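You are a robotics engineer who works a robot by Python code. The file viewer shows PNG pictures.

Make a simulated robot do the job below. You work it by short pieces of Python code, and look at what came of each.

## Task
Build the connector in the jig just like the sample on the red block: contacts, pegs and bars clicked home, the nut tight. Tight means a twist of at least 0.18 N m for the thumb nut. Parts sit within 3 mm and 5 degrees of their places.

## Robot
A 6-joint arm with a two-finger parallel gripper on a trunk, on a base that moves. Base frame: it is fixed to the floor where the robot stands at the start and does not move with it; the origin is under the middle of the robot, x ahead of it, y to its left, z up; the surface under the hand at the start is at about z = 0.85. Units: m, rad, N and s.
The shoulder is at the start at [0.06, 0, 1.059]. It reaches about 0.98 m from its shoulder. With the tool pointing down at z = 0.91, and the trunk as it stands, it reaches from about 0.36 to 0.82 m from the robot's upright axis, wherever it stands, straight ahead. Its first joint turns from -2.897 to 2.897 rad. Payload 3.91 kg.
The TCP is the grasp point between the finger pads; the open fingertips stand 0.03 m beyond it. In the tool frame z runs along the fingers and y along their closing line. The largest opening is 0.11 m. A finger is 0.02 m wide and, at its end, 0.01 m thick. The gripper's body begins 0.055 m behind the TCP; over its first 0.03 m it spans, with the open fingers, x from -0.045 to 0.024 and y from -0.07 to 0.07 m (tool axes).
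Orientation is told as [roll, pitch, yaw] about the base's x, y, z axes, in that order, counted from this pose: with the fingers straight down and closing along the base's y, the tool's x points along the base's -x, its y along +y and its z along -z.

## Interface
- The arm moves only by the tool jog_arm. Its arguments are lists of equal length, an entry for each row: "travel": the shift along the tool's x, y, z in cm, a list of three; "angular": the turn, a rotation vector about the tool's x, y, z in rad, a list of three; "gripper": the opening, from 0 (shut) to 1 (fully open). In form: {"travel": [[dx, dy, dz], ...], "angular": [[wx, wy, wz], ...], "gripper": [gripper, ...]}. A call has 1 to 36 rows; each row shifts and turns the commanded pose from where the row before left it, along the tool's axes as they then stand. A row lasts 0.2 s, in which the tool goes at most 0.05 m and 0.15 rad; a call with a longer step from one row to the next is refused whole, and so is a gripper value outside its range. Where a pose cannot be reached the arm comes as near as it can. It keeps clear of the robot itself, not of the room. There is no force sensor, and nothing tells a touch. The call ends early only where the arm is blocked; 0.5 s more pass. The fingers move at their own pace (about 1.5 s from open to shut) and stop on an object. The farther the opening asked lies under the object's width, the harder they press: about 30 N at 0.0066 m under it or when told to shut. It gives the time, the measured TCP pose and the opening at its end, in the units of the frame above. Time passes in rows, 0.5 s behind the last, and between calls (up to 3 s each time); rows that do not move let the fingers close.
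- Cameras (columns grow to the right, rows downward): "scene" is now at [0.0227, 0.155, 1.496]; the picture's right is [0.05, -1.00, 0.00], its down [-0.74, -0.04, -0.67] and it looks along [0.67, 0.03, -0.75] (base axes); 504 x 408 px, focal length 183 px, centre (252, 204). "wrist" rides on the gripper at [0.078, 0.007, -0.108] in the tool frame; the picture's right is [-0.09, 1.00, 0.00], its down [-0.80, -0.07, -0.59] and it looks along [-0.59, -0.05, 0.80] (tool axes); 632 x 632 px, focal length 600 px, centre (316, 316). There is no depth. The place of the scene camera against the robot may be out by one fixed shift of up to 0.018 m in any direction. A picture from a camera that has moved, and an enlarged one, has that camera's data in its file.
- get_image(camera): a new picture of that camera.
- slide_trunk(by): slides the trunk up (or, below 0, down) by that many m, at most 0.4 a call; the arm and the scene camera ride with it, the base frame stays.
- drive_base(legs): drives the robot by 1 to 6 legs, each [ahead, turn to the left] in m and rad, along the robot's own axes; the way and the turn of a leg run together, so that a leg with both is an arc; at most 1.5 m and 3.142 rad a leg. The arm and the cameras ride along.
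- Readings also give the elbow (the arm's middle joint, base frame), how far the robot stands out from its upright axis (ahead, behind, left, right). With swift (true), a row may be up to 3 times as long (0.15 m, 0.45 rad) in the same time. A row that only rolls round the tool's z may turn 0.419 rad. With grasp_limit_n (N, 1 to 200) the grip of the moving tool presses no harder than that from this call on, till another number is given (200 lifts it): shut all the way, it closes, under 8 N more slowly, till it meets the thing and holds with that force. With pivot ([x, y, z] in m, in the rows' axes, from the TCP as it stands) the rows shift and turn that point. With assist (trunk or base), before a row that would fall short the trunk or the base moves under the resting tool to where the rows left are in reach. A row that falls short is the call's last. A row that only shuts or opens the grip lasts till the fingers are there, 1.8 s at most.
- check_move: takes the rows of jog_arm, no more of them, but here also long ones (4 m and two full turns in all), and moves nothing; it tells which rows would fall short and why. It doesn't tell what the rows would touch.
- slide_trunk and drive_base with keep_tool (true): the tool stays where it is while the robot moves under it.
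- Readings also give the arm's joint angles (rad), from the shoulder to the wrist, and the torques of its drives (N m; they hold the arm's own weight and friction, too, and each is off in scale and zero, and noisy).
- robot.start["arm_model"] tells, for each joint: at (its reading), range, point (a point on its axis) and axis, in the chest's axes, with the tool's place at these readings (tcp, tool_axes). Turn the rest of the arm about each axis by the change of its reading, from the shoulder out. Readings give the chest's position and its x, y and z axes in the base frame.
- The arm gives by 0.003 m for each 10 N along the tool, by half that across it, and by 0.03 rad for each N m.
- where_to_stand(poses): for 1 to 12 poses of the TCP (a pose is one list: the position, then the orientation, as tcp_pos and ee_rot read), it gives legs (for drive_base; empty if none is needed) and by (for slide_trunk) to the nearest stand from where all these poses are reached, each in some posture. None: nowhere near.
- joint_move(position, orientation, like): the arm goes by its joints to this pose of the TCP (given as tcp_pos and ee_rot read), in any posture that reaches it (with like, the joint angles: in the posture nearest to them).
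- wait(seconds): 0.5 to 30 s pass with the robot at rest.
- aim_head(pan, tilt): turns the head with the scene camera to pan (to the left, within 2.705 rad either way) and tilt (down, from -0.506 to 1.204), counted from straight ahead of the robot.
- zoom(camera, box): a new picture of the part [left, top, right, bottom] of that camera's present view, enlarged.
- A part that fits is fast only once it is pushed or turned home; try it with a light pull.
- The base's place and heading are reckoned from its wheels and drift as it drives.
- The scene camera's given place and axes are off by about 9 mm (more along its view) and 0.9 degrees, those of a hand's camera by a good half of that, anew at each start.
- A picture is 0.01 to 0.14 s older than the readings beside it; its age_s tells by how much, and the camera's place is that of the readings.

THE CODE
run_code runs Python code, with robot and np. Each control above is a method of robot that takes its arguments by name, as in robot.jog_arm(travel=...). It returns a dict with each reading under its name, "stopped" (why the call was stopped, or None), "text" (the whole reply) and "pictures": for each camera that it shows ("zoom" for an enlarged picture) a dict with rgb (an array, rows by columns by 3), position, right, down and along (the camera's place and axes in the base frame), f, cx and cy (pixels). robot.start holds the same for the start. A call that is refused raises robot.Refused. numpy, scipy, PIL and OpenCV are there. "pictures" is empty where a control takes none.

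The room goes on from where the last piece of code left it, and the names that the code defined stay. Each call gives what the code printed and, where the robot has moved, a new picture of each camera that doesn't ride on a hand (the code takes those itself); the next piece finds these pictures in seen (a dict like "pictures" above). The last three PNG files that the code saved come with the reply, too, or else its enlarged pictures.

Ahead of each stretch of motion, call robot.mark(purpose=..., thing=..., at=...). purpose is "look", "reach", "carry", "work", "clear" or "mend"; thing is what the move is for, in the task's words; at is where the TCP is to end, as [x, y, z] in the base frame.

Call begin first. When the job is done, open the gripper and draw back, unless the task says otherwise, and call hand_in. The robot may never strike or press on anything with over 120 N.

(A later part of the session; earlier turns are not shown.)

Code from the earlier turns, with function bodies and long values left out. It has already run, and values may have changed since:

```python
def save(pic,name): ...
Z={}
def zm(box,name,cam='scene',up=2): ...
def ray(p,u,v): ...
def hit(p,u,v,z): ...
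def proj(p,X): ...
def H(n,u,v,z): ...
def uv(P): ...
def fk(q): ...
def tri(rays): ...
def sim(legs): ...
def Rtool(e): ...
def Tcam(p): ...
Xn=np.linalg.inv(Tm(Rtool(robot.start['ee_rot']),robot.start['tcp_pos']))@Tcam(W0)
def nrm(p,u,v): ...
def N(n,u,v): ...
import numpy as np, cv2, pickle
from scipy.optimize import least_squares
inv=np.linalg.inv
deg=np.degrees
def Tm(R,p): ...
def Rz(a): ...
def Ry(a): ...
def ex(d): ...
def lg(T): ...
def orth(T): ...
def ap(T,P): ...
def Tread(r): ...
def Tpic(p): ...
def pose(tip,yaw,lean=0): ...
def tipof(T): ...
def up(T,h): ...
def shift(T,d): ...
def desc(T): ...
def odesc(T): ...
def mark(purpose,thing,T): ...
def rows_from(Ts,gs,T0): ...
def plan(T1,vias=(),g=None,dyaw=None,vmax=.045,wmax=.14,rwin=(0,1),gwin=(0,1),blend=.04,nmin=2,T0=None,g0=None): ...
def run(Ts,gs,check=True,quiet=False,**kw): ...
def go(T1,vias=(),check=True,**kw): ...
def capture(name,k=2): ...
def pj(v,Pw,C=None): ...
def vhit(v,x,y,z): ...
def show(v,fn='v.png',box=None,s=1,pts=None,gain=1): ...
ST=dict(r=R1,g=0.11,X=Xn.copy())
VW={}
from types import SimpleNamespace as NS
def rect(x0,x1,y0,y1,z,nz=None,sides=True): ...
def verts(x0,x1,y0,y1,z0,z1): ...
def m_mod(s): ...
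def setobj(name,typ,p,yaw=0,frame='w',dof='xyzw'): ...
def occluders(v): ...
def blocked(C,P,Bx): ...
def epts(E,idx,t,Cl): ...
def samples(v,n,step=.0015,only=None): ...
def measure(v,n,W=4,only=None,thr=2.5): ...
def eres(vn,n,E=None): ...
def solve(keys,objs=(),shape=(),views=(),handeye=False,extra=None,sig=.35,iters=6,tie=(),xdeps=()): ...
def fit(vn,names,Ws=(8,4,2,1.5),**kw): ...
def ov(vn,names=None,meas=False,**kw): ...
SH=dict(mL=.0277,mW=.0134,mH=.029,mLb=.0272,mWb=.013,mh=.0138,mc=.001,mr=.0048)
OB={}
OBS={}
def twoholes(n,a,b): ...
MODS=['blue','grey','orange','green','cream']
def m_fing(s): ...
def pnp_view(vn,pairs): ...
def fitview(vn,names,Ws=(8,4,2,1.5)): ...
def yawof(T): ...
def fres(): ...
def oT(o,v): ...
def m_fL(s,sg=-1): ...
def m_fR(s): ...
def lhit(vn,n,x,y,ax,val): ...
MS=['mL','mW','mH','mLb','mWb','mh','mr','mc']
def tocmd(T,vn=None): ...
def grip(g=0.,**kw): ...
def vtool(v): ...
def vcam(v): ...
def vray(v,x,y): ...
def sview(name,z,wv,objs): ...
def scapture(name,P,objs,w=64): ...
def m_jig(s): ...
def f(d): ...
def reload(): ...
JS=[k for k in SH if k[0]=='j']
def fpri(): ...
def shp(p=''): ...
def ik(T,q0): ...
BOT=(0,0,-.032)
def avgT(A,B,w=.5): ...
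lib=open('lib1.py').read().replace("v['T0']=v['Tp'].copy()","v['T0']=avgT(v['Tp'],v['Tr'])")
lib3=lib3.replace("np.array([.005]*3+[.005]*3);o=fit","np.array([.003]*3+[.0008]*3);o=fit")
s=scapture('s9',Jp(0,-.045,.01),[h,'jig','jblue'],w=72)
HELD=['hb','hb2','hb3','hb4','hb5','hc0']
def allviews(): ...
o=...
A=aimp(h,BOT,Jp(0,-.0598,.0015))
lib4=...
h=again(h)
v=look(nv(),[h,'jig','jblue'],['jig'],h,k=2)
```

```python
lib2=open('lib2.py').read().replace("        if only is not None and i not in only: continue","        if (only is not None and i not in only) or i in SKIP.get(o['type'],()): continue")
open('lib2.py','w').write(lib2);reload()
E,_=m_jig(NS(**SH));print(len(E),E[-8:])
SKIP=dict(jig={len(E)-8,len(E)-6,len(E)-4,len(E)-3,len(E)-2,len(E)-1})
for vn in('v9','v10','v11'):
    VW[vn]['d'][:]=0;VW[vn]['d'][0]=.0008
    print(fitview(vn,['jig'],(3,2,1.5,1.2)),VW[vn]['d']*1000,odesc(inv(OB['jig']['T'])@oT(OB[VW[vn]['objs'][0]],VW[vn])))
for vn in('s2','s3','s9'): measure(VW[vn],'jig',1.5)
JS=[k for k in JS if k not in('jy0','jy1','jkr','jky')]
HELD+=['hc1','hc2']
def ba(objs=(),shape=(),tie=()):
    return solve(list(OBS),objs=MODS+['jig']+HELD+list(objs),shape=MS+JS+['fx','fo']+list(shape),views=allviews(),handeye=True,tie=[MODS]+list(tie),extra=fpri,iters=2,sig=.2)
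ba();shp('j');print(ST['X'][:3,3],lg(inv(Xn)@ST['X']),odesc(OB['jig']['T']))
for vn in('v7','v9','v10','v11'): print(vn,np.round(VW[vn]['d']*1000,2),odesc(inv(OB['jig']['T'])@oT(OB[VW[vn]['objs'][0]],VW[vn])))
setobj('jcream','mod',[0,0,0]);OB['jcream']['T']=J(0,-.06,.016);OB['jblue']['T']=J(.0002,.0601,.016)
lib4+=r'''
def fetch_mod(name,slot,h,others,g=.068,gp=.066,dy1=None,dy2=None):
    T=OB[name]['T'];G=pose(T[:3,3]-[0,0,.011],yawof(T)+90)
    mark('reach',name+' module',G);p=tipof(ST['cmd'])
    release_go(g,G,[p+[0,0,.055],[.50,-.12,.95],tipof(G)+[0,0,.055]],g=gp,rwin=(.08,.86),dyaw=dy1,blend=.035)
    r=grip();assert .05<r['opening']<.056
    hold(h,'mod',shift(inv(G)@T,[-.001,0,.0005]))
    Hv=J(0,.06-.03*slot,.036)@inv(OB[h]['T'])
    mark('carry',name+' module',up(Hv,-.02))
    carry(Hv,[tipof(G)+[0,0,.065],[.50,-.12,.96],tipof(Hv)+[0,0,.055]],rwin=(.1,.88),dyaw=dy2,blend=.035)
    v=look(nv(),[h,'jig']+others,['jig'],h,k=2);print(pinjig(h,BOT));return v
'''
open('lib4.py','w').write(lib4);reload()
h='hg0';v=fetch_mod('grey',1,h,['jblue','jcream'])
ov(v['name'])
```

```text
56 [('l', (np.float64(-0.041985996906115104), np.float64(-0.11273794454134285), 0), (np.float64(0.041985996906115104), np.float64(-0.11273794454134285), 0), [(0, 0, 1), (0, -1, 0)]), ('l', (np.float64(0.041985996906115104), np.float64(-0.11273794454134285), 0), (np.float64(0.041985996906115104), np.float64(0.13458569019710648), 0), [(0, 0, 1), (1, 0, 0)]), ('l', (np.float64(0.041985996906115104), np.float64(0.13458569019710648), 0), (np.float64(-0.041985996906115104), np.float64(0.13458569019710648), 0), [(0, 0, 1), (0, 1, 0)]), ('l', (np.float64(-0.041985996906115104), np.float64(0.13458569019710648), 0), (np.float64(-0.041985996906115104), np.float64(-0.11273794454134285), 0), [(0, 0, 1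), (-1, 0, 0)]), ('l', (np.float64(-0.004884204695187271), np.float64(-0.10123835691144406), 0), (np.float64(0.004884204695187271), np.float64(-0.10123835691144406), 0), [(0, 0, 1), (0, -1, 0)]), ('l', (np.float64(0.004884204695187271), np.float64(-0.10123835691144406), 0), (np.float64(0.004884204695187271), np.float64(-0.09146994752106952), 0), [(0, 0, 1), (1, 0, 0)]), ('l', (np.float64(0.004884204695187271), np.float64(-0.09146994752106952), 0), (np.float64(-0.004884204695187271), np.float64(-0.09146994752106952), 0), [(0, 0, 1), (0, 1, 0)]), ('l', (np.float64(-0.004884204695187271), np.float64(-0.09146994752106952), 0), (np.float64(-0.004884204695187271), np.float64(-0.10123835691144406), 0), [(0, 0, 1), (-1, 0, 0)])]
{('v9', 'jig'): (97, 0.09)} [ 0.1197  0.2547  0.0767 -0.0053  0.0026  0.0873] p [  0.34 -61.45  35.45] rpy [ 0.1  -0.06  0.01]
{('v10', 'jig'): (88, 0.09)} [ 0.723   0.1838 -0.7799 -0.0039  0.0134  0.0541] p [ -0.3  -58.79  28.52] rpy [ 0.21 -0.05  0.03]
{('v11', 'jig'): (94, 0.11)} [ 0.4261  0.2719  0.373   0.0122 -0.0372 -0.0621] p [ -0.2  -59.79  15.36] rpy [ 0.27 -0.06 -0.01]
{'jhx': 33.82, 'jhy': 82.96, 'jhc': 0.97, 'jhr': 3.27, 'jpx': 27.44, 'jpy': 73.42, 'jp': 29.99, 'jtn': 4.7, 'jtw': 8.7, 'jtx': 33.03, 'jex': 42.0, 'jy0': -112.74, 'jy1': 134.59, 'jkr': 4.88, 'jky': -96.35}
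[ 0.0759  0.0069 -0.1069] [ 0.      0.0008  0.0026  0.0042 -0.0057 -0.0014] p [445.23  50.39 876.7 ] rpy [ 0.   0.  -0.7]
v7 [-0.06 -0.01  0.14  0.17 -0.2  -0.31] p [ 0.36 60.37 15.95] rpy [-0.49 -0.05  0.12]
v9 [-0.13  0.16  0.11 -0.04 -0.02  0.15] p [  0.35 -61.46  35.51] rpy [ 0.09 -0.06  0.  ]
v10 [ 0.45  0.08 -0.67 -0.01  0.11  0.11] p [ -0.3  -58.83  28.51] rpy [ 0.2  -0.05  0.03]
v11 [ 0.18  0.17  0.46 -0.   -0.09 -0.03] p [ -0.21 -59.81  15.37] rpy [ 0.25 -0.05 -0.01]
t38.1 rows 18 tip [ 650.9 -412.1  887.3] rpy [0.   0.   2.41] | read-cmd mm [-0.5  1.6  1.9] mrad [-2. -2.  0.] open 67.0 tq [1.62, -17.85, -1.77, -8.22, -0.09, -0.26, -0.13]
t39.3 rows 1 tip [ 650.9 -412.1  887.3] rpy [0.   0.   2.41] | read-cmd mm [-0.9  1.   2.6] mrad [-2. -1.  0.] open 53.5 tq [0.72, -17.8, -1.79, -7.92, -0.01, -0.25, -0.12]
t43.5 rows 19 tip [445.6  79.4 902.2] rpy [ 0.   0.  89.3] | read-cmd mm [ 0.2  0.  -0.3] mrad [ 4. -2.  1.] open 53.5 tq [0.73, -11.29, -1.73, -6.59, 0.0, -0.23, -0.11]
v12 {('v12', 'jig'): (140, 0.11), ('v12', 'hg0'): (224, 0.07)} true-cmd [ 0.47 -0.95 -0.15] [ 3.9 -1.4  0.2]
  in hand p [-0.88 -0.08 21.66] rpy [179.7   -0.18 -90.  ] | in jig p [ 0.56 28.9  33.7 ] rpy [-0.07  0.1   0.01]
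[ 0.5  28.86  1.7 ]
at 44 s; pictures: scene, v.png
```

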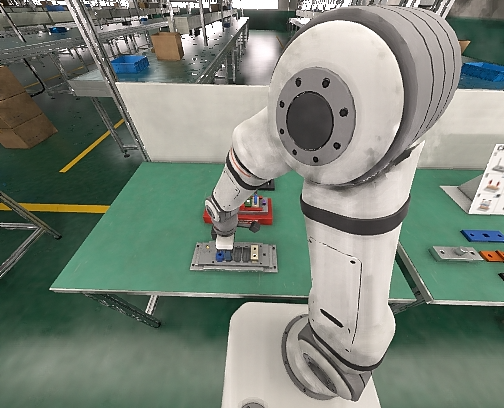

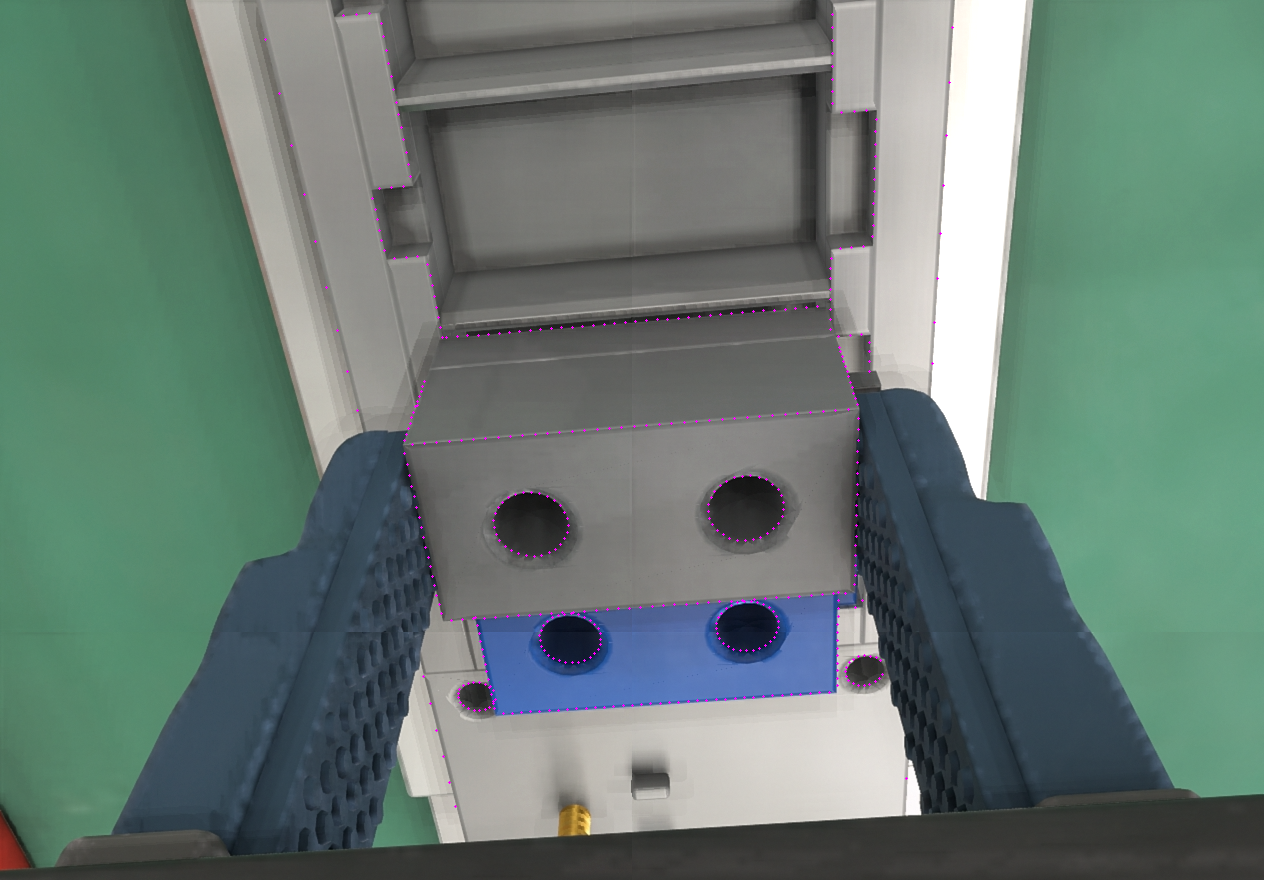

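```python
lib4+=r'''
def seat_mod(h,slot,others,world=('jig',)):
    A=aimp(h,BOT,Jp(0,.06-.03*slot,0));z0=pinjig(h,BOT)[2]/1000
    line([(up(A,min(.0015,z0-.0007)),2),(up(A,-.0035),3)])
    h=again(h);v=look(nv(),[h,'jig']+others,list(world),h,k=2);b=pinjig(h,BOT);print(b)
    if b[2]>-2: print('NOT IN');return h,v
    line([(up(ST['cmd'],-.0142),4)])
    h=again(h);v=look(nv(),[h,'jig']+others,list(world),h,k=2);print(pinjig(h,BOT))
    return h,v
'''
open('lib4.py','w').write(lib4);reload()
h,v=seat_mod(h,1,['jblue','jcream'])
ov(v['name'],box=[300,150,1000,850],s=1)
```

```text
t44.9 rows 5 tip [445.1  80.5 897. ] rpy [ 0.   0.  89.3] | read-cmd mm [1.9 0.3 0.3] mrad [-3. -2. -1.] open 53.5 tq [1.3, -11.37, -1.67, -6.63, -0.05, -0.2, -0.17]
v13 {('v13', 'jig'): (136, 0.09), ('v13', 'hg1'): (224, 0.07)} true-cmd [ 0.91 -0.49  0.53] [-1.1 -0.6 -0.1]
  in hand p [-0.86 -0.08 21.63] rpy [179.66  -0.14 -89.97] | in jig p [ 0.49 30.53 29.19] rpy [-0.4   0.1  -0.04]
[ 0.43 30.3  -2.81]
t46.0 rows 4 tip [445.1  80.5 882.8] rpy [ 0.   0.  89.3] | read-cmd mm [1.1 0.4 0.5] mrad [-1. -4. -1.] open 53.5 tq [0.84, -10.2, -1.69, -4.77, -0.08, -0.21, -0.1]
v14 {('v14', 'jig'): (139, 0.11), ('v14', 'hg2'): (188, 0.1)} true-cmd [ 0.54 -0.58  1.52] [-0.2 -2.2 -0.1]
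  in hand p [-0.69 -0.08 21.56] rpy [-179.2    -0.24  -90.01] | in jig p [ 0.12 30.26 16.07] rpy [0.79 0.12 0.  ]
[  0.05  30.7  -15.93]
at 46 s; pictures: scene, v.png
```

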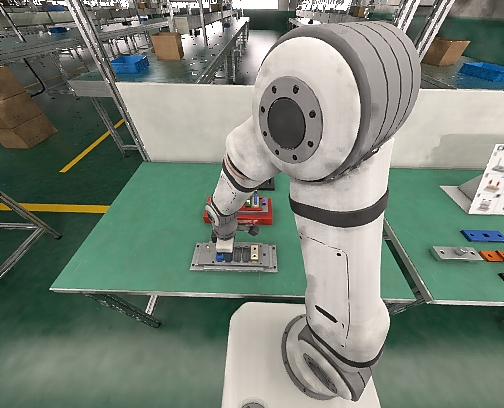

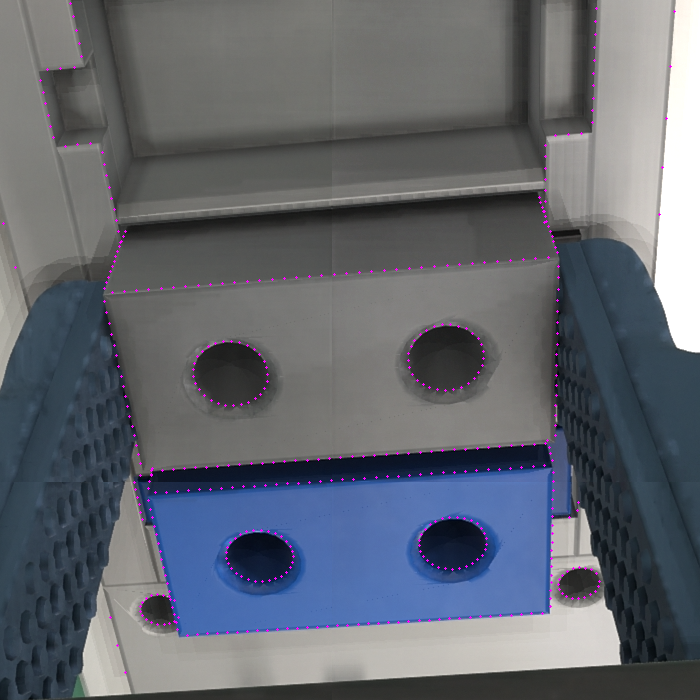

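```python
place_obj('jgrey',h);OB['jgrey']['T']=J(.0001,.0302,.016)
HELD+=['hg0','hg1'];ba();print(ST['X'][:3,3],lg(inv(Xn)@ST['X']),odesc(OB['jig']['T']))
def tri2(*obs):
    X_,e=tri([vray(VW[n],x,y) for n,x,y in obs]);return np.round(X_*1000,1),[float(a) for a in e]
print('nut',tri2(('v1',632+372,1264+24),('s1',526/2,130/2)))
show(VW['v1'],box=[680,1100,1120,1380],s=2.5,fn='a.png')
s=scapture('s14',[.76,-.41,.88],['orange','green'],w=44);ov('s14',s=2,fn='b.png')
for n in('orange','green'):
    print(n,ap(OB[n]['T'],np.array([[a,b,0] for a in(-.033,-.045) for b in(-.01,.01)])))
```

```text
[ 0.076   0.0069 -0.1071] [ 0.0001  0.0008  0.0024  0.0042 -0.0059 -0.0012] p [445.29  50.7  876.85] rpy [ 0.    0.   -0.71]
nut (array([ 788. , -406.2,  883. ]), [0.19, 0.19])
orange [[ 0.77   -0.3546  0.8983]
 [ 0.7668 -0.3743  0.8983]
 [ 0.7819 -0.3565  0.8983]
 [ 0.7787 -0.3762  0.8983]]
green [[ 0.7462 -0.4192  0.8983]
 [ 0.7422 -0.4388  0.8983]
 [ 0.7579 -0.4215  0.8983]
 [ 0.754  -0.4412  0.8983]]
at 46 s; pictures: a.png, b.png
```

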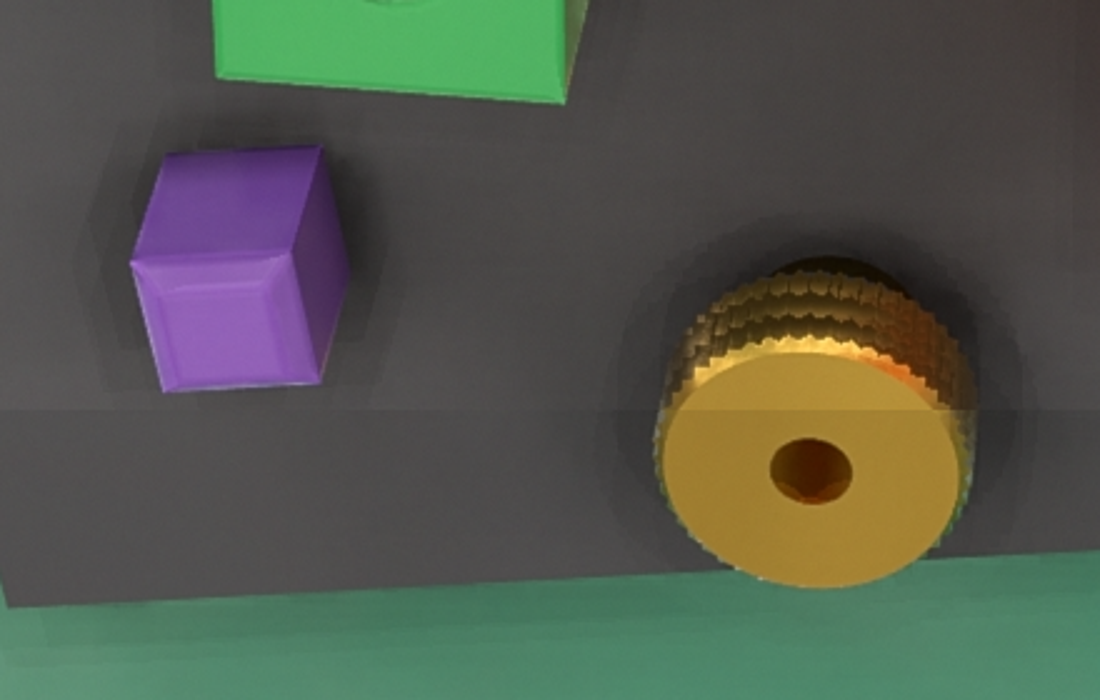

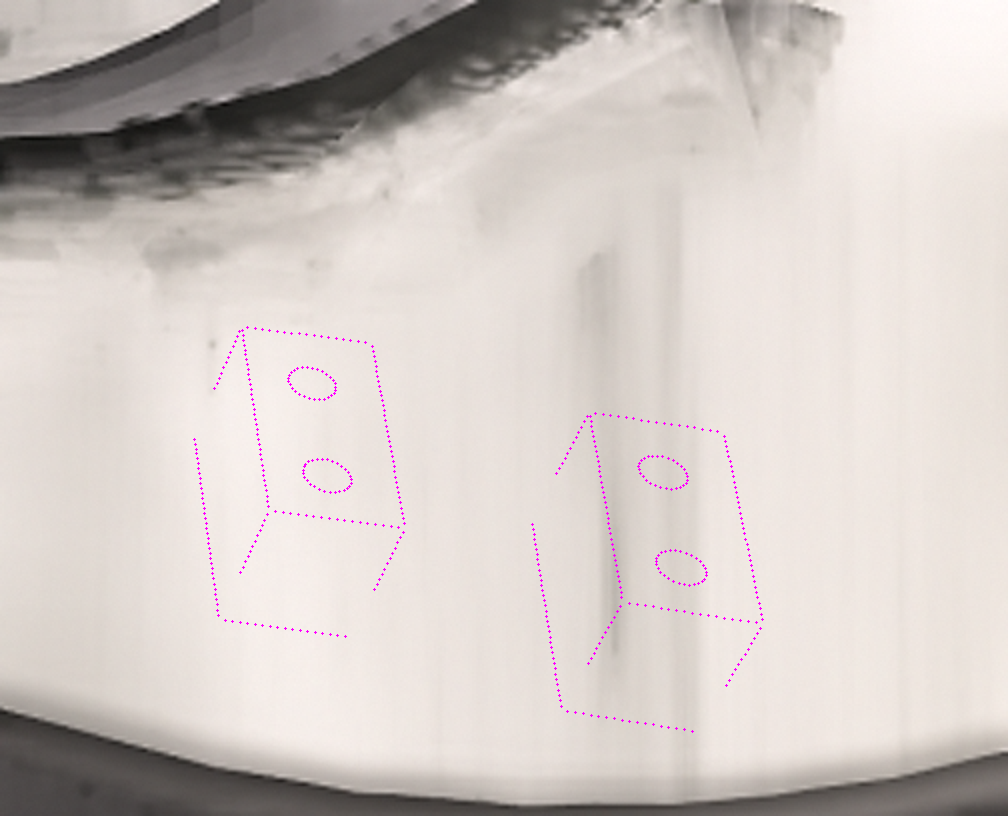

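```python
print('key',tri2(('v1',772.8,1230),('s1',665/2,170/2)))
lib4+=r'''
def release_to(g1,T1,vias,g=None,tail=(.004,2),**kw):
    Ts,gs=plan(up(T1,tail[0]),vias,g=g1 if g is None else g,g0=g1,**kw)
    for i in range(tail[1]): Ts.append(up(T1,tail[0]*(1-(i+1)/tail[1])**1.5));gs.append(gs[-1])
    return run([ST['cmd'].copy()]+Ts,[g1]+gs)
def fetch_mod(name,slot,h,others,g=.068,gp=.066,dy1=None,dy2=None,near=()):
    T=OB[name]['T'];G=pose(T[:3,3]-[0,0,.011],yawof(T)+90)
    mark('reach',name+' module',G);p=tipof(ST['cmd'])
    release_to(g,G,[p+[0,0,.055],[.50,-.12,.95],tipof(G)+[0,0,.06]],g=gp,rwin=(.07,.86),dyaw=dy1,blend=.035)
    v=look(nv(),[name]+list(near),[name]+list(near),k=4);ST['vpick']=v['name']
    r=grip();assert .05<r['opening']<.056
    hold(h,'mod',inv(vtool(v))@T);OB[h]['T'][1,3]=0
    Hv=J(0,.06-.03*slot,.036)@inv(OB[h]['T'])
    mark('carry',name+' module',up(Hv,-.02))
    carry(Hv,[tipof(G)+[0,0,.065],[.50,-.12,.96],tipof(Hv)+[0,0,.055]],rwin=(.1,.88),dyaw=dy2,blend=.035)
    v=look(nv(),[h,'jig']+others,['jig'],h,k=2);print(pinjig(h,BOT));return v
'''
open('lib4.py','w').write(lib4);reload()
h='ho0';v=fetch_mod('orange',2,h,['jblue','jcream','jgrey'],dy1=-188,dy2=188,near=['green'])
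ov(ST['vpick'],s=.5,fn='a.png');ov(v['name'],s=.8)
```

```text
key (array([ 769.5, -450. ,  882. ]), [0.36, 0.36])
t53.1 rows 32 tip [ 735.9 -359.1  887.3] rpy [  0.     0.   -99.28] | read-cmd mm [ 1.  -1.1  0.2] mrad [ 1. -0. -1.] open 66.8 tq [1.02, -20.27, -1.77, -8.37, -0.04, -0.26, -0.15]
v15 {('v15', 'orange'): (220, 0.07), ('v15', 'green'): (57, 0.25)} true-cmd [-0.52 -0.26  0.87] [-0.8 -0.3 -0.4]
t54.2 rows 1 tip [ 735.9 -359.1  887.3] rpy [  0.     0.   -99.28] | read-cmd mm [ 1.3 -1.3 -0.2] mrad [ 1. -0. -1.] open 53.5 tq [0.93, -20.48, -1.83, -8.52, -0.03, -0.23, -0.12]
t60.9 rows 31 tip [445.3  51.  902.7] rpy [ 0.02 -0.04 89.27] | read-cmd mm [0.3 0.4 0.7] mrad [ 0.  2. -3.] open 53.5 tq [0.19, -11.09, -1.74, -6.32, -0.08, -0.09, -0.07]
v16 {('v16', 'jig'): (153, 0.12), ('v16', 'ho0'): (224, 0.09)} true-cmd [0.47 0.31 0.34] [ 1.6  1.3 -2.7]
  in hand p [ 0.34 -0.06 19.56] rpy [179.75   0.07 -90.  ] | in jig p [ 0.54  0.3  36.65] rpy [-0.12  0.03 -0.18]
[0.52 0.23 4.65]
at 61 s; pictures: scene, a.png, v.png
```

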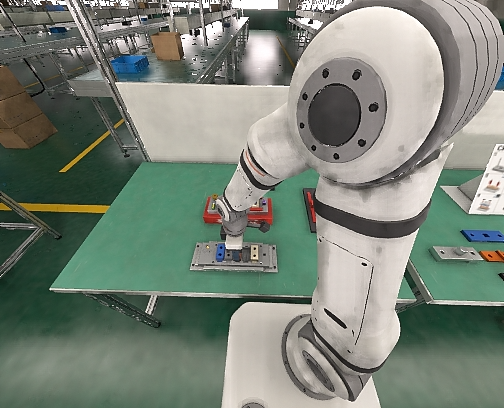

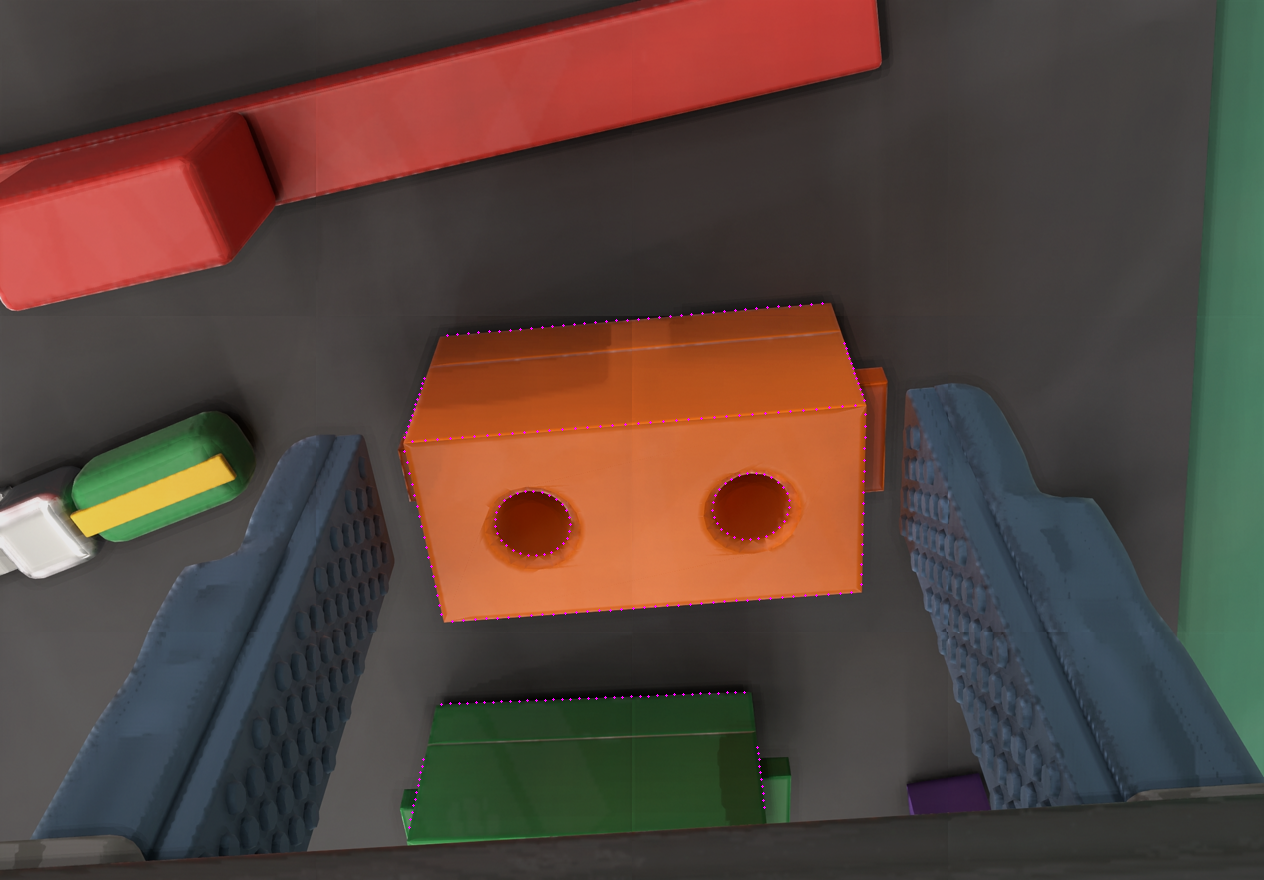

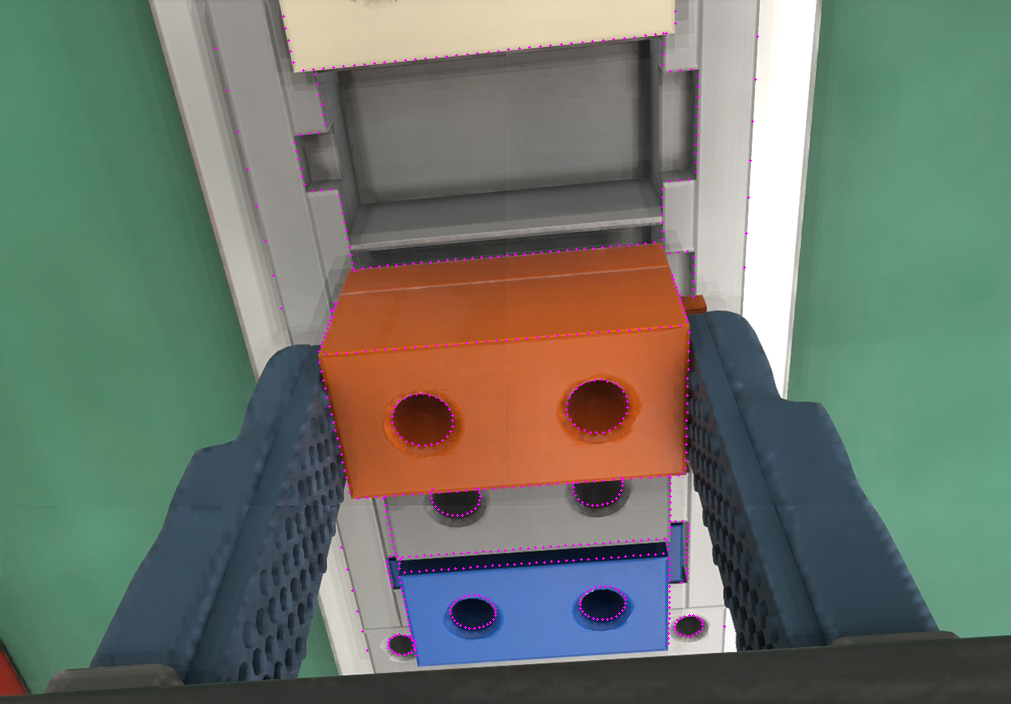

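```python
h,v=seat_mod(h,2,['jblue','jcream','jgrey'])
ov(v['name'],box=[300,50,1000,850],s=.8)
```

```text
t62.2 rows 5 tip [444.8  50.8 894.6] rpy [ 0.02 -0.04 89.27] | read-cmd mm [2.2 1.9 0.7] mrad [-1.  2. -3.] open 53.5 tq [0.47, -11.18, -1.87, -6.6, -0.03, -0.25, -0.04]
v17 {('v17', 'jig'): (111, 0.12), ('v17', 'ho1'): (188, 0.09)} true-cmd [ 0.89  0.74 -0.04] [ 0.5  1.2 -1.6]
  in hand p [ 0.38 -0.06 19.53] rpy [179.56   0.13 -89.98] | in jig p [ 0.43  0.47 28.15] rpy [-0.37 -0.03 -0.14]
[ 0.45  0.27 -3.85]
t63.2 rows 4 tip [444.8  50.8 880.4] rpy [ 0.02 -0.04 89.27] | read-cmd mm [ 0.8 -0.6  2.3] mrad [-1.  2. -3.] open 53.5 tq [1.33, -9.43, -1.81, -4.7, -0.16, -0.61, -0.1]
v18 {('v18', 'jig'): (102, 0.15), ('v18', 'ho2'): (188, 0.17)} true-cmd [0.83 0.19 1.75] [-0.1  0.8 -1.9]
  in hand p [ 0.54 -0.06 19.41] rpy [-179.22    0.02  -89.97] | in jig p [ 0.37 -0.23 15.86] rpy [ 0.81  0.05 -0.16]
[  0.35   0.22 -16.14]
at 63 s; pictures: scene, v.png
```

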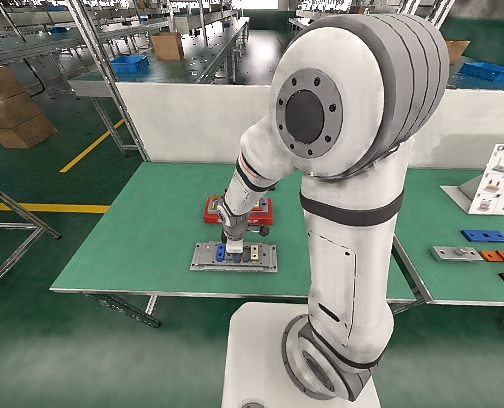

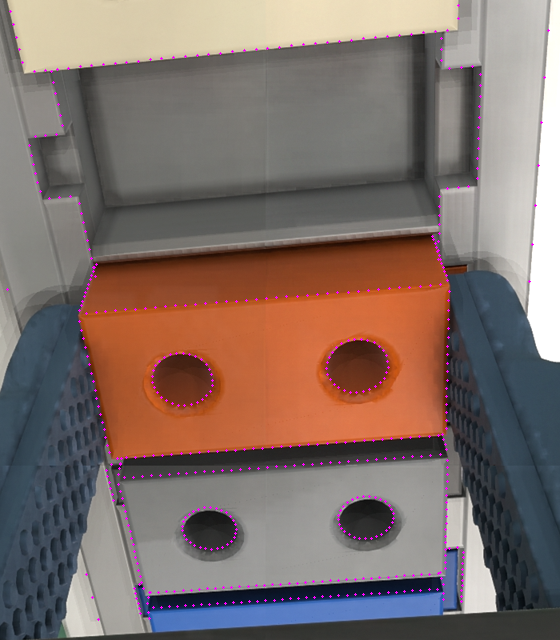

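```python
setobj('jorange','mod',[0,0,0]);OB['jorange']['T']=J(.0003,0,.016)
JM=['jblue','jgrey','jorange','jcream']
for n in JM: OB[n]['dof']='xyw'
for vn in('v12','v14','v16','v17','v18'):
    for n in JM:
        if n in VW[vn]['objs']: measure(VW[vn],n,1.5)
HELD+=['ho0','ho1'];ba(objs=['jblue','jgrey','jcream']);print(ST['X'][:3,3],lg(inv(Xn)@ST['X']),odesc(OB['jig']['T']))
for n in JM: print(n,odesc(inv(OB['jig']['T'])@OB[n]['T']))
h='hn0';v=fetch_mod('green',3,h,JM,dy1=-190,dy2=190)
show(VW[ST['vpick']],s=.4,fn='a.png');ov(v['name'],s=.8)
```

```text
[ 0.076   0.0069 -0.1071] [ 0.0001  0.0007  0.0023  0.0039 -0.0062 -0.0011] p [445.26  50.75 876.86] rpy [ 0.    0.   -0.72]
jblue p [ 0.37 60.42 15.83] rpy [0.   0.   0.03]
jgrey p [ 0.09 30.47 15.83] rpy [ 0.    0.   -0.01]
jorange p [ 0.33 -0.05 15.99] rpy [0. 0. 0.]
jcream p [  0.11 -60.31  15.83] rpy [0.   0.   0.03]
t70.1 rows 32 tip [ 712.  -422.8  887.1] rpy [   0.      0.   -101.32] | read-cmd mm [-0.1 -1.1  0.8] mrad [-2.  2. -4.] open 66.2 tq [1.05, -20.66, -1.74, -8.34, -0.02, -0.25, -0.12]
v19 {('v19', 'green'): (221, 0.07)} true-cmd [-0.94 -1.01 -0.3 ] [-2.8  2.6 -2.9]
t71.2 rows 1 tip [ 712.  -422.8  887.1] rpy [   0.      0.   -101.32] | read-cmd mm [-0.2 -0.1  0. ] mrad [-2.  2. -4.] open 53.2 tq [0.94, -20.4, -1.72, -8.95, -0.01, -0.19, -0.11]
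t77.9 rows 31 tip [444.9  21.9 901.6] rpy [-0.12 -0.18 89.12] | read-cmd mm [-1.   1.6  0.7] mrad [ 5.  4. -0.] open 53.2 tq [1.31, -9.88, -1.82, -5.91, 0.04, -0.25, -0.16]
v20 {('v20', 'jig'): (142, 0.21), ('v20', 'hn0'): (223, 0.19)} true-cmd [-0.81  1.25  0.93] [4.3 3.9 1.2]
  in hand p [ 1.18 -0.11 18.13] rpy [177.05  -1.4  -90.77] | in jig p [ -0.67 -28.85  37.49] rpy [-2.51  1.51  0.68]
[ -1.5  -30.26   5.53]
at 78 s; pictures: scene, a.png, v.png
```

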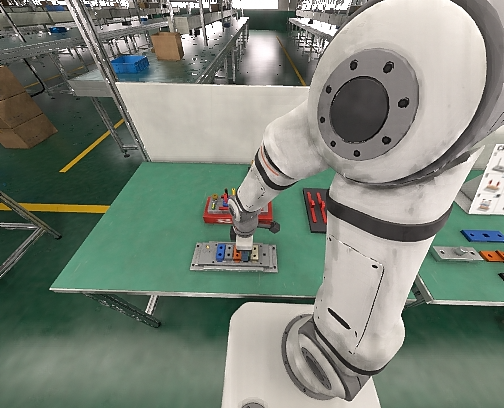

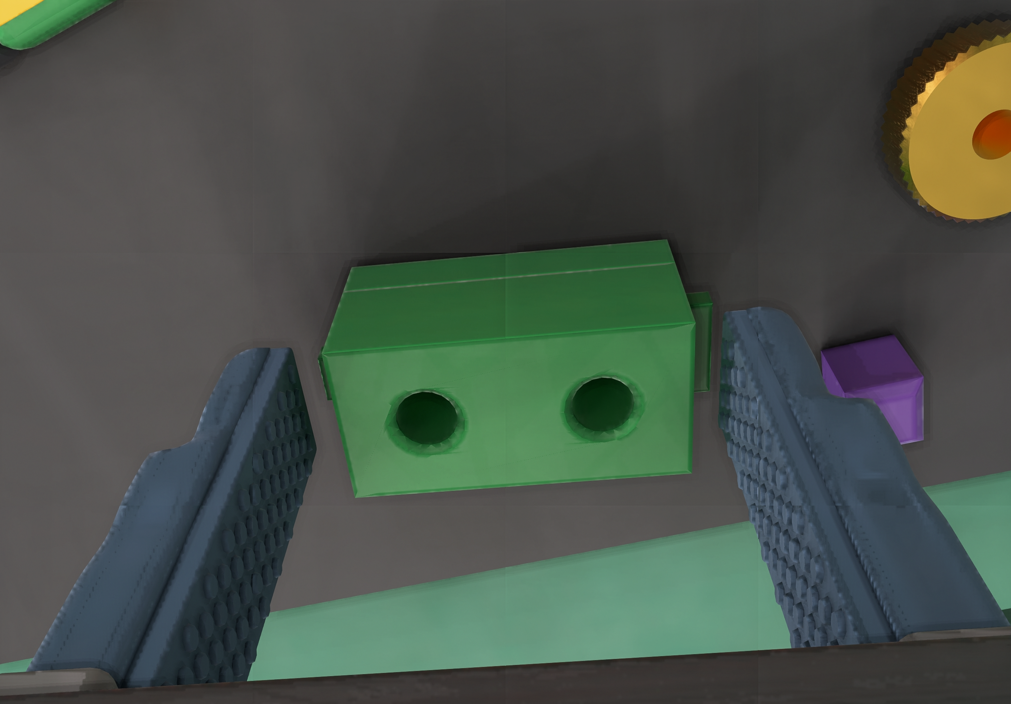

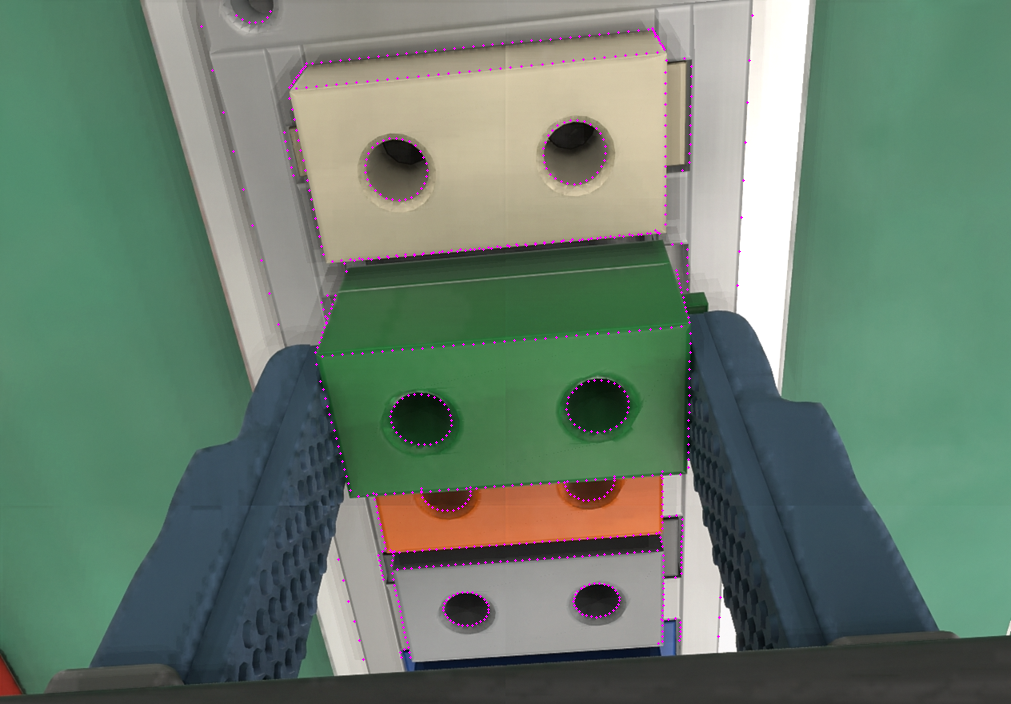

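```python
OB[h]['T']=inv(vtool(VW['v19']))@OB['green']['T'];OB[h]['T'][1,3]=0;print(odesc(OB[h]['T']))
print(fit('v20',[h],(1.5,1.5,1.2),objs=[h],sig=.2),odesc(OB[h]['T']))
print(fitview('v20',['jig']+JM,(2,1.5,1.2)),VW['v20']['d']*1000)
print(odesc(injig(h)),pinjig(h,BOT))
lib4=lib4.replace("(6,)+tuple(Ws[1:])","(2.5,2,1.5,1.2)");open('lib4.py','w').write(lib4);reload()
ov('v20',box=[300,0,1000,700],s=1.3)
```

```text
p [ 1.14  0.   18.7 ] rpy [179.82  -0.12 -90.16]
{('v20', 'hn0'): (224, 0.15)} p [ 1.23 -0.08 18.51] rpy [179.57  -0.02 -90.06]
{('v20', 'jig'): (142, 0.24), ('v20', 'jblue'): (1, 0.04), ('v20', 'jgrey'): (136, 0.11), ('v20', 'jorange'): (85, 0.23), ('v20', 'jcream'): (186, 0.1)} [ 0.567   0.4343 -0.6766 -0.2406  0.2159  0.3433]
p [ -0.63 -29.12  37.32] rpy [-0.    0.15 -0.03] [ -0.71 -29.12   5.32]
at 78 s; pictures: v.png
```

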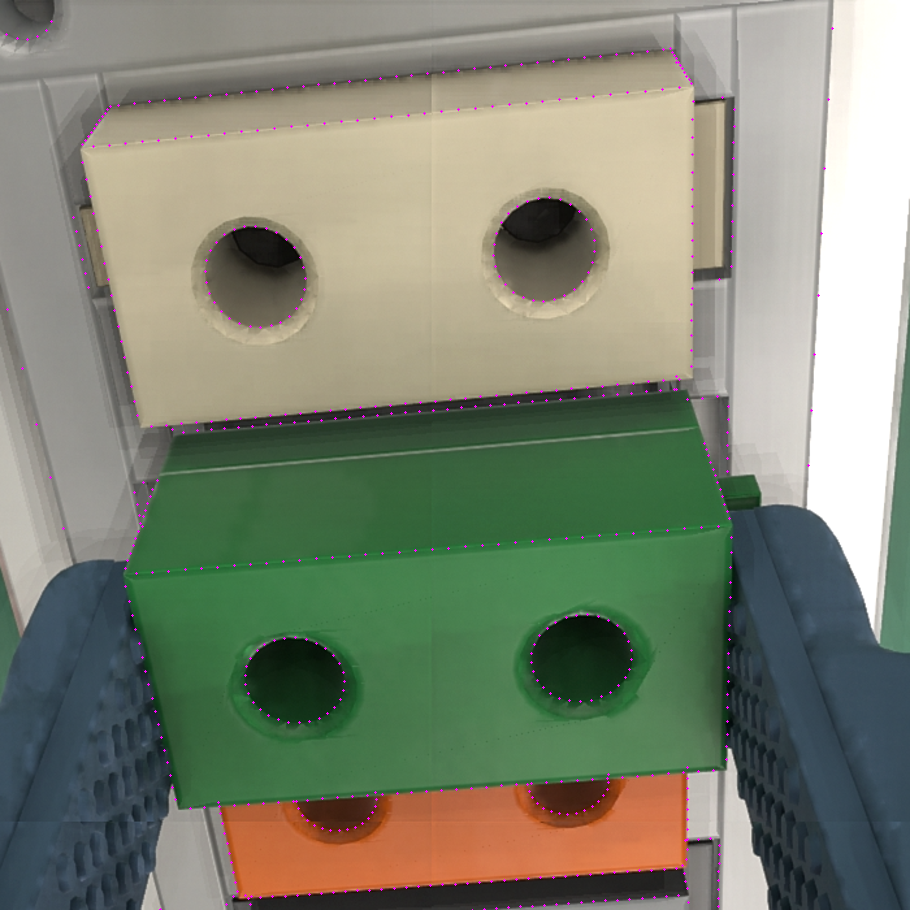

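```python
lib4=lib4.replace("Jp(0,.06-.03*slot,0));z0","Jp(-.0003,.06-.03*slot,0));z0");open('lib4.py','w').write(lib4);reload()
h,v=seat_mod(h,3,JM,world=['jig']+JM)
ov(v['name'],box=[300,0,1000,850],s=.8)
```

```text
t79.1 rows 5 tip [445.3  21.  892.7] rpy [-0.12 -0.18 89.12] | read-cmd mm [-0.   1.2  0.3] mrad [ 5.  4. -0.] open 53.2 tq [0.59, -10.57, -1.78, -5.5, -0.09, -0.19, -0.07]
v21 {('v21', 'jig'): (119, 0.18), ('v21', 'jgrey'): (103, 0.12), ('v21', 'jorange'): (122, 0.2), ('v21', 'jcream'): (186, 0.14), ('v21', 'hn1'): (188, 0.12)} true-cmd [-0.48  0.81 -0.06] [4.3 5.2 0.2]
  in hand p [ 1.27 -0.08 18.48] rpy [179.31  -0.05 -90.08] | in jig p [  0.06 -30.25  27.33] rpy [-0.26  0.23 -0.07]
[ -0.07 -30.39  -4.66]
t80.1 rows 4 tip [445.3  21.  878.5] rpy [-0.12 -0.18 89.12] | read-cmd mm [0.  2.2 3. ] mrad [-0.  2.  2.] open 53.2 tq [1.67, -8.07, -1.83, -3.21, -0.26, -0.14, -0.14]
v22 {('v22', 'jig'): (126, 0.24), ('v22', 'jgrey'): (45, 0.26), ('v22', 'jorange'): (167, 0.18), ('v22', 'jcream'): (186, 0.24), ('v22', 'hn2'): (176, 0.08)} true-cmd [-0.06  0.71  2.55] [1.4 1.8 1.6]
  in hand p [ 1.31 -0.08 18.36] rpy [179.94  -0.3  -90.18] | in jig p [  0.44 -30.35  15.87] rpy [0.2  0.29 0.11]
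[  0.28 -30.24 -16.13]
at 80 s; pictures: scene, v.png
```

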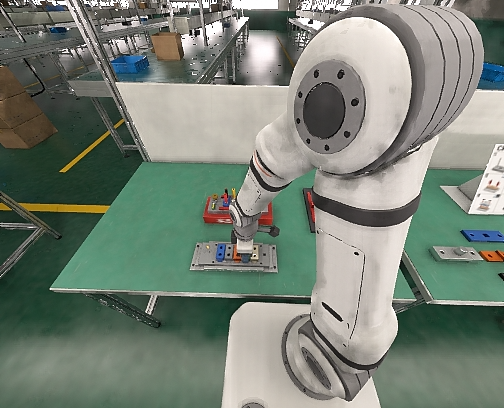

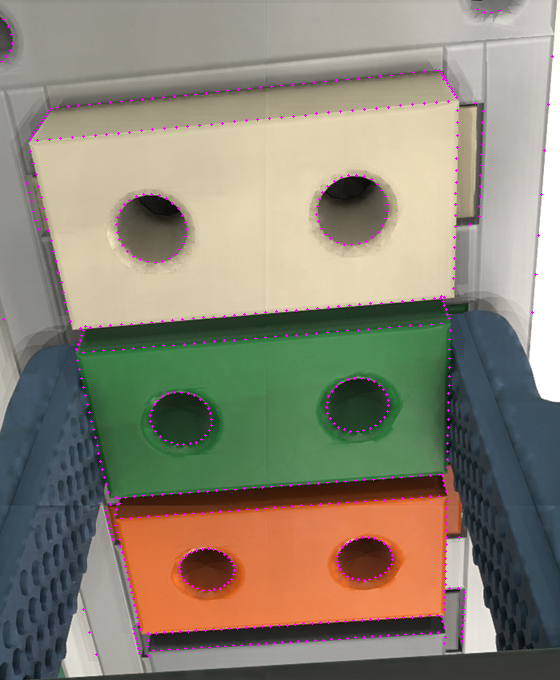

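```python
setobj('jgreen','mod',[0,0,0]);OB['jgreen']['T']=J(.0003,-.0303,.0159);OB['jgreen']['dof']='xyw';JM=['jblue','jgrey','jorange','jgreen','jcream']
lib4+=r'''
def m_bar(s):
    z=-.0003;E=[]
    for a,b in((-s.bL,-s.bl-.002),(s.bl+.002,s.bL)):
        E+=[('l',(a,g*s.bW,z),(b,g*s.bW,z),[(0,0,1)]) for g in(1,-1)]+[('l',(a,g*s.bW,-s.bT),(b,g*s.bW,-s.bT),[(0,g,0)]) for g in(1,-1)]
    E+=[('l',(g*s.bL,-s.bW,z),(g*s.bL,s.bW,z),[(0,0,1)]) for g in(1,-1)]+[('l',(g*s.bL,-s.bW,-s.bT),(g*s.bL,s.bW,-s.bT),[(g,0,0)]) for g in(1,-1)]
    E+=rect(-s.bl,s.bl,-s.bw,s.bw,s.bh,1)+verts(-s.bl,s.bl,-s.bw,s.bw,.001,s.bh)
    return E,[((-s.bL,-s.bW,-s.bT),(s.bL,s.bW,0)),((-s.bl,-s.bw,-.001),(s.bl,s.bw,s.bh))]
MODELS['bar']=m_bar;SDEP['bar']='b'
'''
open('lib4.py','w').write(lib4);reload()
v1=VW['v1'];o1=lambda x,y:(560+x/.9,y/.9)
print(tri2(('v1',*o1(792,1047)),('s1',272/2,175/2)),tri2(('v1',*o1(995,1036)),('s1',146/2,169/2)),tri2(('v1',*o1(1018,189)),('s1',231/2,569/2)))
print('handle',tri2(('v1',*o1(787,791)),('s1',336/2,286/2)),tri2(('v1',*o1(1018,777)),('s1',200/2,280/2)),tri2(('v1',*o1(1018,650)),('s1',208/2,337/2)))
SH.update(bL=.088,bW=.005,bT=.006,bl=.014,bw=.005,bh=.018)
for n,a,b in [('bar2',(762,208),(792,1047)),('bar1',(1018,189),(995,1036))]:
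    A=vhit(v1,*o1(*a),.8725);B=vhit(v1,*o1(*b),.8725);print(n,A,B,np.linalg.norm(B-A));setobj(n,'bar',(A+B)/2,deg(np.arctan2(*(B-A)[1::-1])))
for vn in('v1','s1'): VW[vn]['objs']=MODS+['bar1','bar2']
VW['v15']['objs']=['orange','green','bar2'];VW['v8']['objs']=['cream','bar1','bar2']
BK=[(vn,n) for vn in('v1','s1','v15','v8') for n in('bar1','bar2') if n in VW[vn]['objs']]
BS=['bL','bW','bT','bl','bw','bh']
for W in(3,2,1.5,1.2):
    for vn,n in BK: measure(VW[vn],n,W*(2 if vn in('v15','v8') and W>2 else 1))
    o=solve(BK,objs=['bar1','bar2'],shape=BS,tie=[['bar1','bar2']],iters=3,sig=.2)
print(o);shp('b');print(odesc(OB['bar1']['T']),odesc(OB['bar2']['T']))
ov('v1',['bar1','bar2'],box=[1300,150,1800,1200],s=.9,fn='a.png');ov('v15',['bar2'],box=[0,0,1900,700],s=.65,fn='b.png')
```

```text
(array([ 774.9, -316. ,  871.4]), [0.08, 0.08]) (array([ 775.9, -270.9,  872.5]), [0.08, 0.08]) (array([ 599.6, -263.5,  870.1]), [0.5, 0.5])
handle (array([ 699. , -312.9,  894.3]), [0.22, 0.22]) (array([ 700.5, -268.3,  894.8]), [0.4, 0.4]) (array([ 676.3, -267.1,  892.2]), [0.66, 0.66])
bar2 [ 0.5968 -0.3087  0.8725] [ 0.774  -0.316   0.8725] 0.17740335837997806
bar1 [ 0.5987 -0.2641  0.8725] [ 0.776  -0.2709  0.8725] 0.17745369065722474
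{('v1', 'bar1'): (292, 0.08), ('v1', 'bar2'): (252, 0.25), ('s1', 'bar1'): (333, 0.09), ('s1', 'bar2'): (307, 0.09), ('v15', 'bar2'): (160, 0.25), ('v8', 'bar1'): (86, 0.19), ('v8', 'bar2'): (77, 0.37)}
{'bL': 88.79, 'bW': 5.94, 'bT': 0.26, 'bl': 13.59, 'bw': 5.7, 'bh': 21.68}
p [ 688.02 -267.38  872.25] rpy [ 0.    0.   -2.33] p [ 686.08 -312.3   872.25] rpy [ 0.    0.   -2.27]
at 80 s; pictures: a.png, b.png
```

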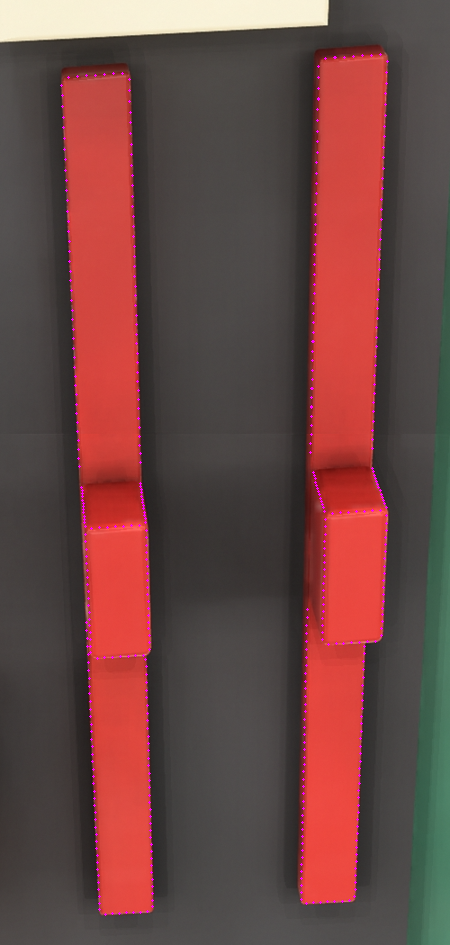

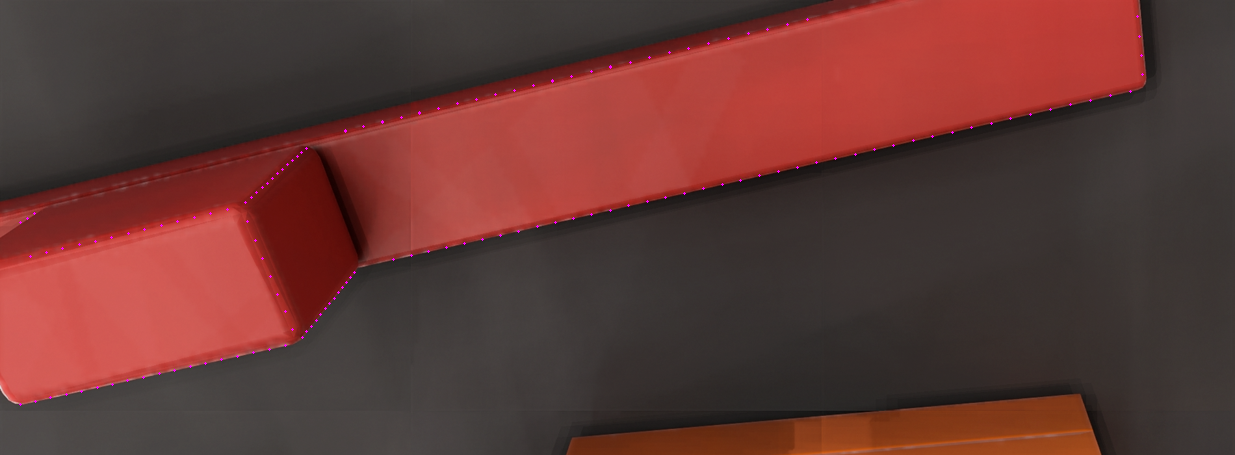

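```python
SH.update(bT=.0058,bW=.0059,bw=.0058,bl=.0138,bh=.0218)
for W in(1.2,1,1):
    for vn,n in BK: measure(VW[vn],n,W)
    o=solve(BK,objs=['bar1','bar2'],shape=BS,tie=[['bar1','bar2']],iters=3,sig=.2)
print(o);shp('b');print(odesc(OB['bar1']['T']),odesc(OB['bar2']['T']))
ss=sview('ss',Z['samp1'],'v1',[])
prs=[((-.027,.073,.016),(313,415)),((.027,.047,.016),(409,296)),((-.027,.047,.016),(403,417)),((-.027,-.073,.016),(765,425)),((-.027,-.047,.016),(684,424)),((.027,-.073,.016),(765,305)),((.027,-.047,.016),(687,303)),((-.027,-.043,.016),(672,423)),((.027,-.017,.016),(598,301)),((-.042,-.112,0),(884,493)),((.042,-.112,0),(876,310)),((-.042,.134,0),(122,475))]
def f(x):
    T=Tm(Rz(x[3]),x[:3]);return np.concatenate([pj(ss,ap(T,np.array(P)))-np.array(xy)/2 for P,xy in prs])
s=least_squares(f,[.67,.05,.9,0],x_scale=1e-3);print(s.x,np.round(s.fun,1));TS=Tm(Rz(s.x[3]),s.x[:3])
for i,n in enumerate(['sblue','sgrey','sorange','sgreen','scream']): setobj(n,'mod',[0,0,0]);OB[n]['T']=TS@Tm(np.eye(3),[0,.06-.03*i,.016])
for n,x in(('sbn',-.034),('sbf',.034)): setobj(n,'bar',[0,0,0]);OB[n]['T']=TS@Tm(Rz(np.pi/2),[x,0,.006])
setobj('sjig','jig',[0,0,0]);OB['sjig']['T']=TS
ss['objs']=['sblue','sgrey','sorange','sgreen','scream','sbn','sbf','sjig']
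def shit(x,y,ax,val): return lhit('ss','sjig',x/2,y/2,ax,val)
print('contact tops',shit(341,259,0,-.0135),shit(352,199,0,.0135),shit(730,268,0,-.0135),shit(730,209,0,.0135))
print('peg tops',shit(446,350,0,-.0135),shit(633,354,0,-.0135),shit(635,294,0,.0135))
print('key',shit(833,409,2,0),shit(815,409,2,0),shit(853,409,2,0),'top',shit(834,360,0,0))
print('stud',lhit('s2','jig',224/2,316/2,2,0),lhit('s2','jig',218/2,290/2,0,.023),'posts',lhit('s2','jig',191/2,352/2,2,.002),lhit('s2','jig',237/2,353/2,2,.002))
print('nut top',shit(211,290,0,.023))
ov('ss',s=3,box=[40,80,480,290])
```

```text
{('v1', 'bar1'): (252, 0.08), ('v1', 'bar2'): (252, 0.22), ('s1', 'bar1'): (340, 0.1), ('s1', 'bar2'): (309, 0.1), ('v15', 'bar2'): (158, 0.14), ('v8', 'bar1'): (85, 0.18), ('v8', 'bar2'): (76, 0.28)}
{'bL': 88.83, 'bW': 5.94, 'bT': 7.66, 'bl': 13.59, 'bw': 5.7, 'bh': 21.65}
p [ 688.08 -267.39  872.24] rpy [ 0.    0.   -2.33] p [ 686.05 -312.31  872.23] rpy [ 0.    0.   -2.27]
[ 0.6563  0.0477  0.9145 -0.008 ] [ 0.3 -0.6  0.9  0.7 -4.5 -0.6  0.2 -0.4  0.5 -0.8 -0.1  0.1  0.5  0.3  0.3 -0.5  0.8  0.3  0.2  0.8 -0.5 -0.2  1.5  1. ]
contact tops [-13.5   60.23  72.91] [13.5  59.97 73.17] [-13.5  -59.93  72.8 ] [ 13.5  -59.77  72.5 ]
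peg tops [-13.5   30.32  33.16] [-13.5  -29.82  33.27] [ 13.5  -29.55  33.51]
key [ -5.17 -96.27   0.  ] [ -5.36 -90.25   0.  ] [  -4.97 -102.96    0.  ] top [  0.   -95.62  18.35]
stud [ 19.65 112.17   0.  ] [ 23.   112.85  12.43] posts [  4.21 120.56   2.  ] [  4.33 104.36   2.  ]
nut top [ 23.   113.41  21.36]
at 80 s; pictures: v.png
```

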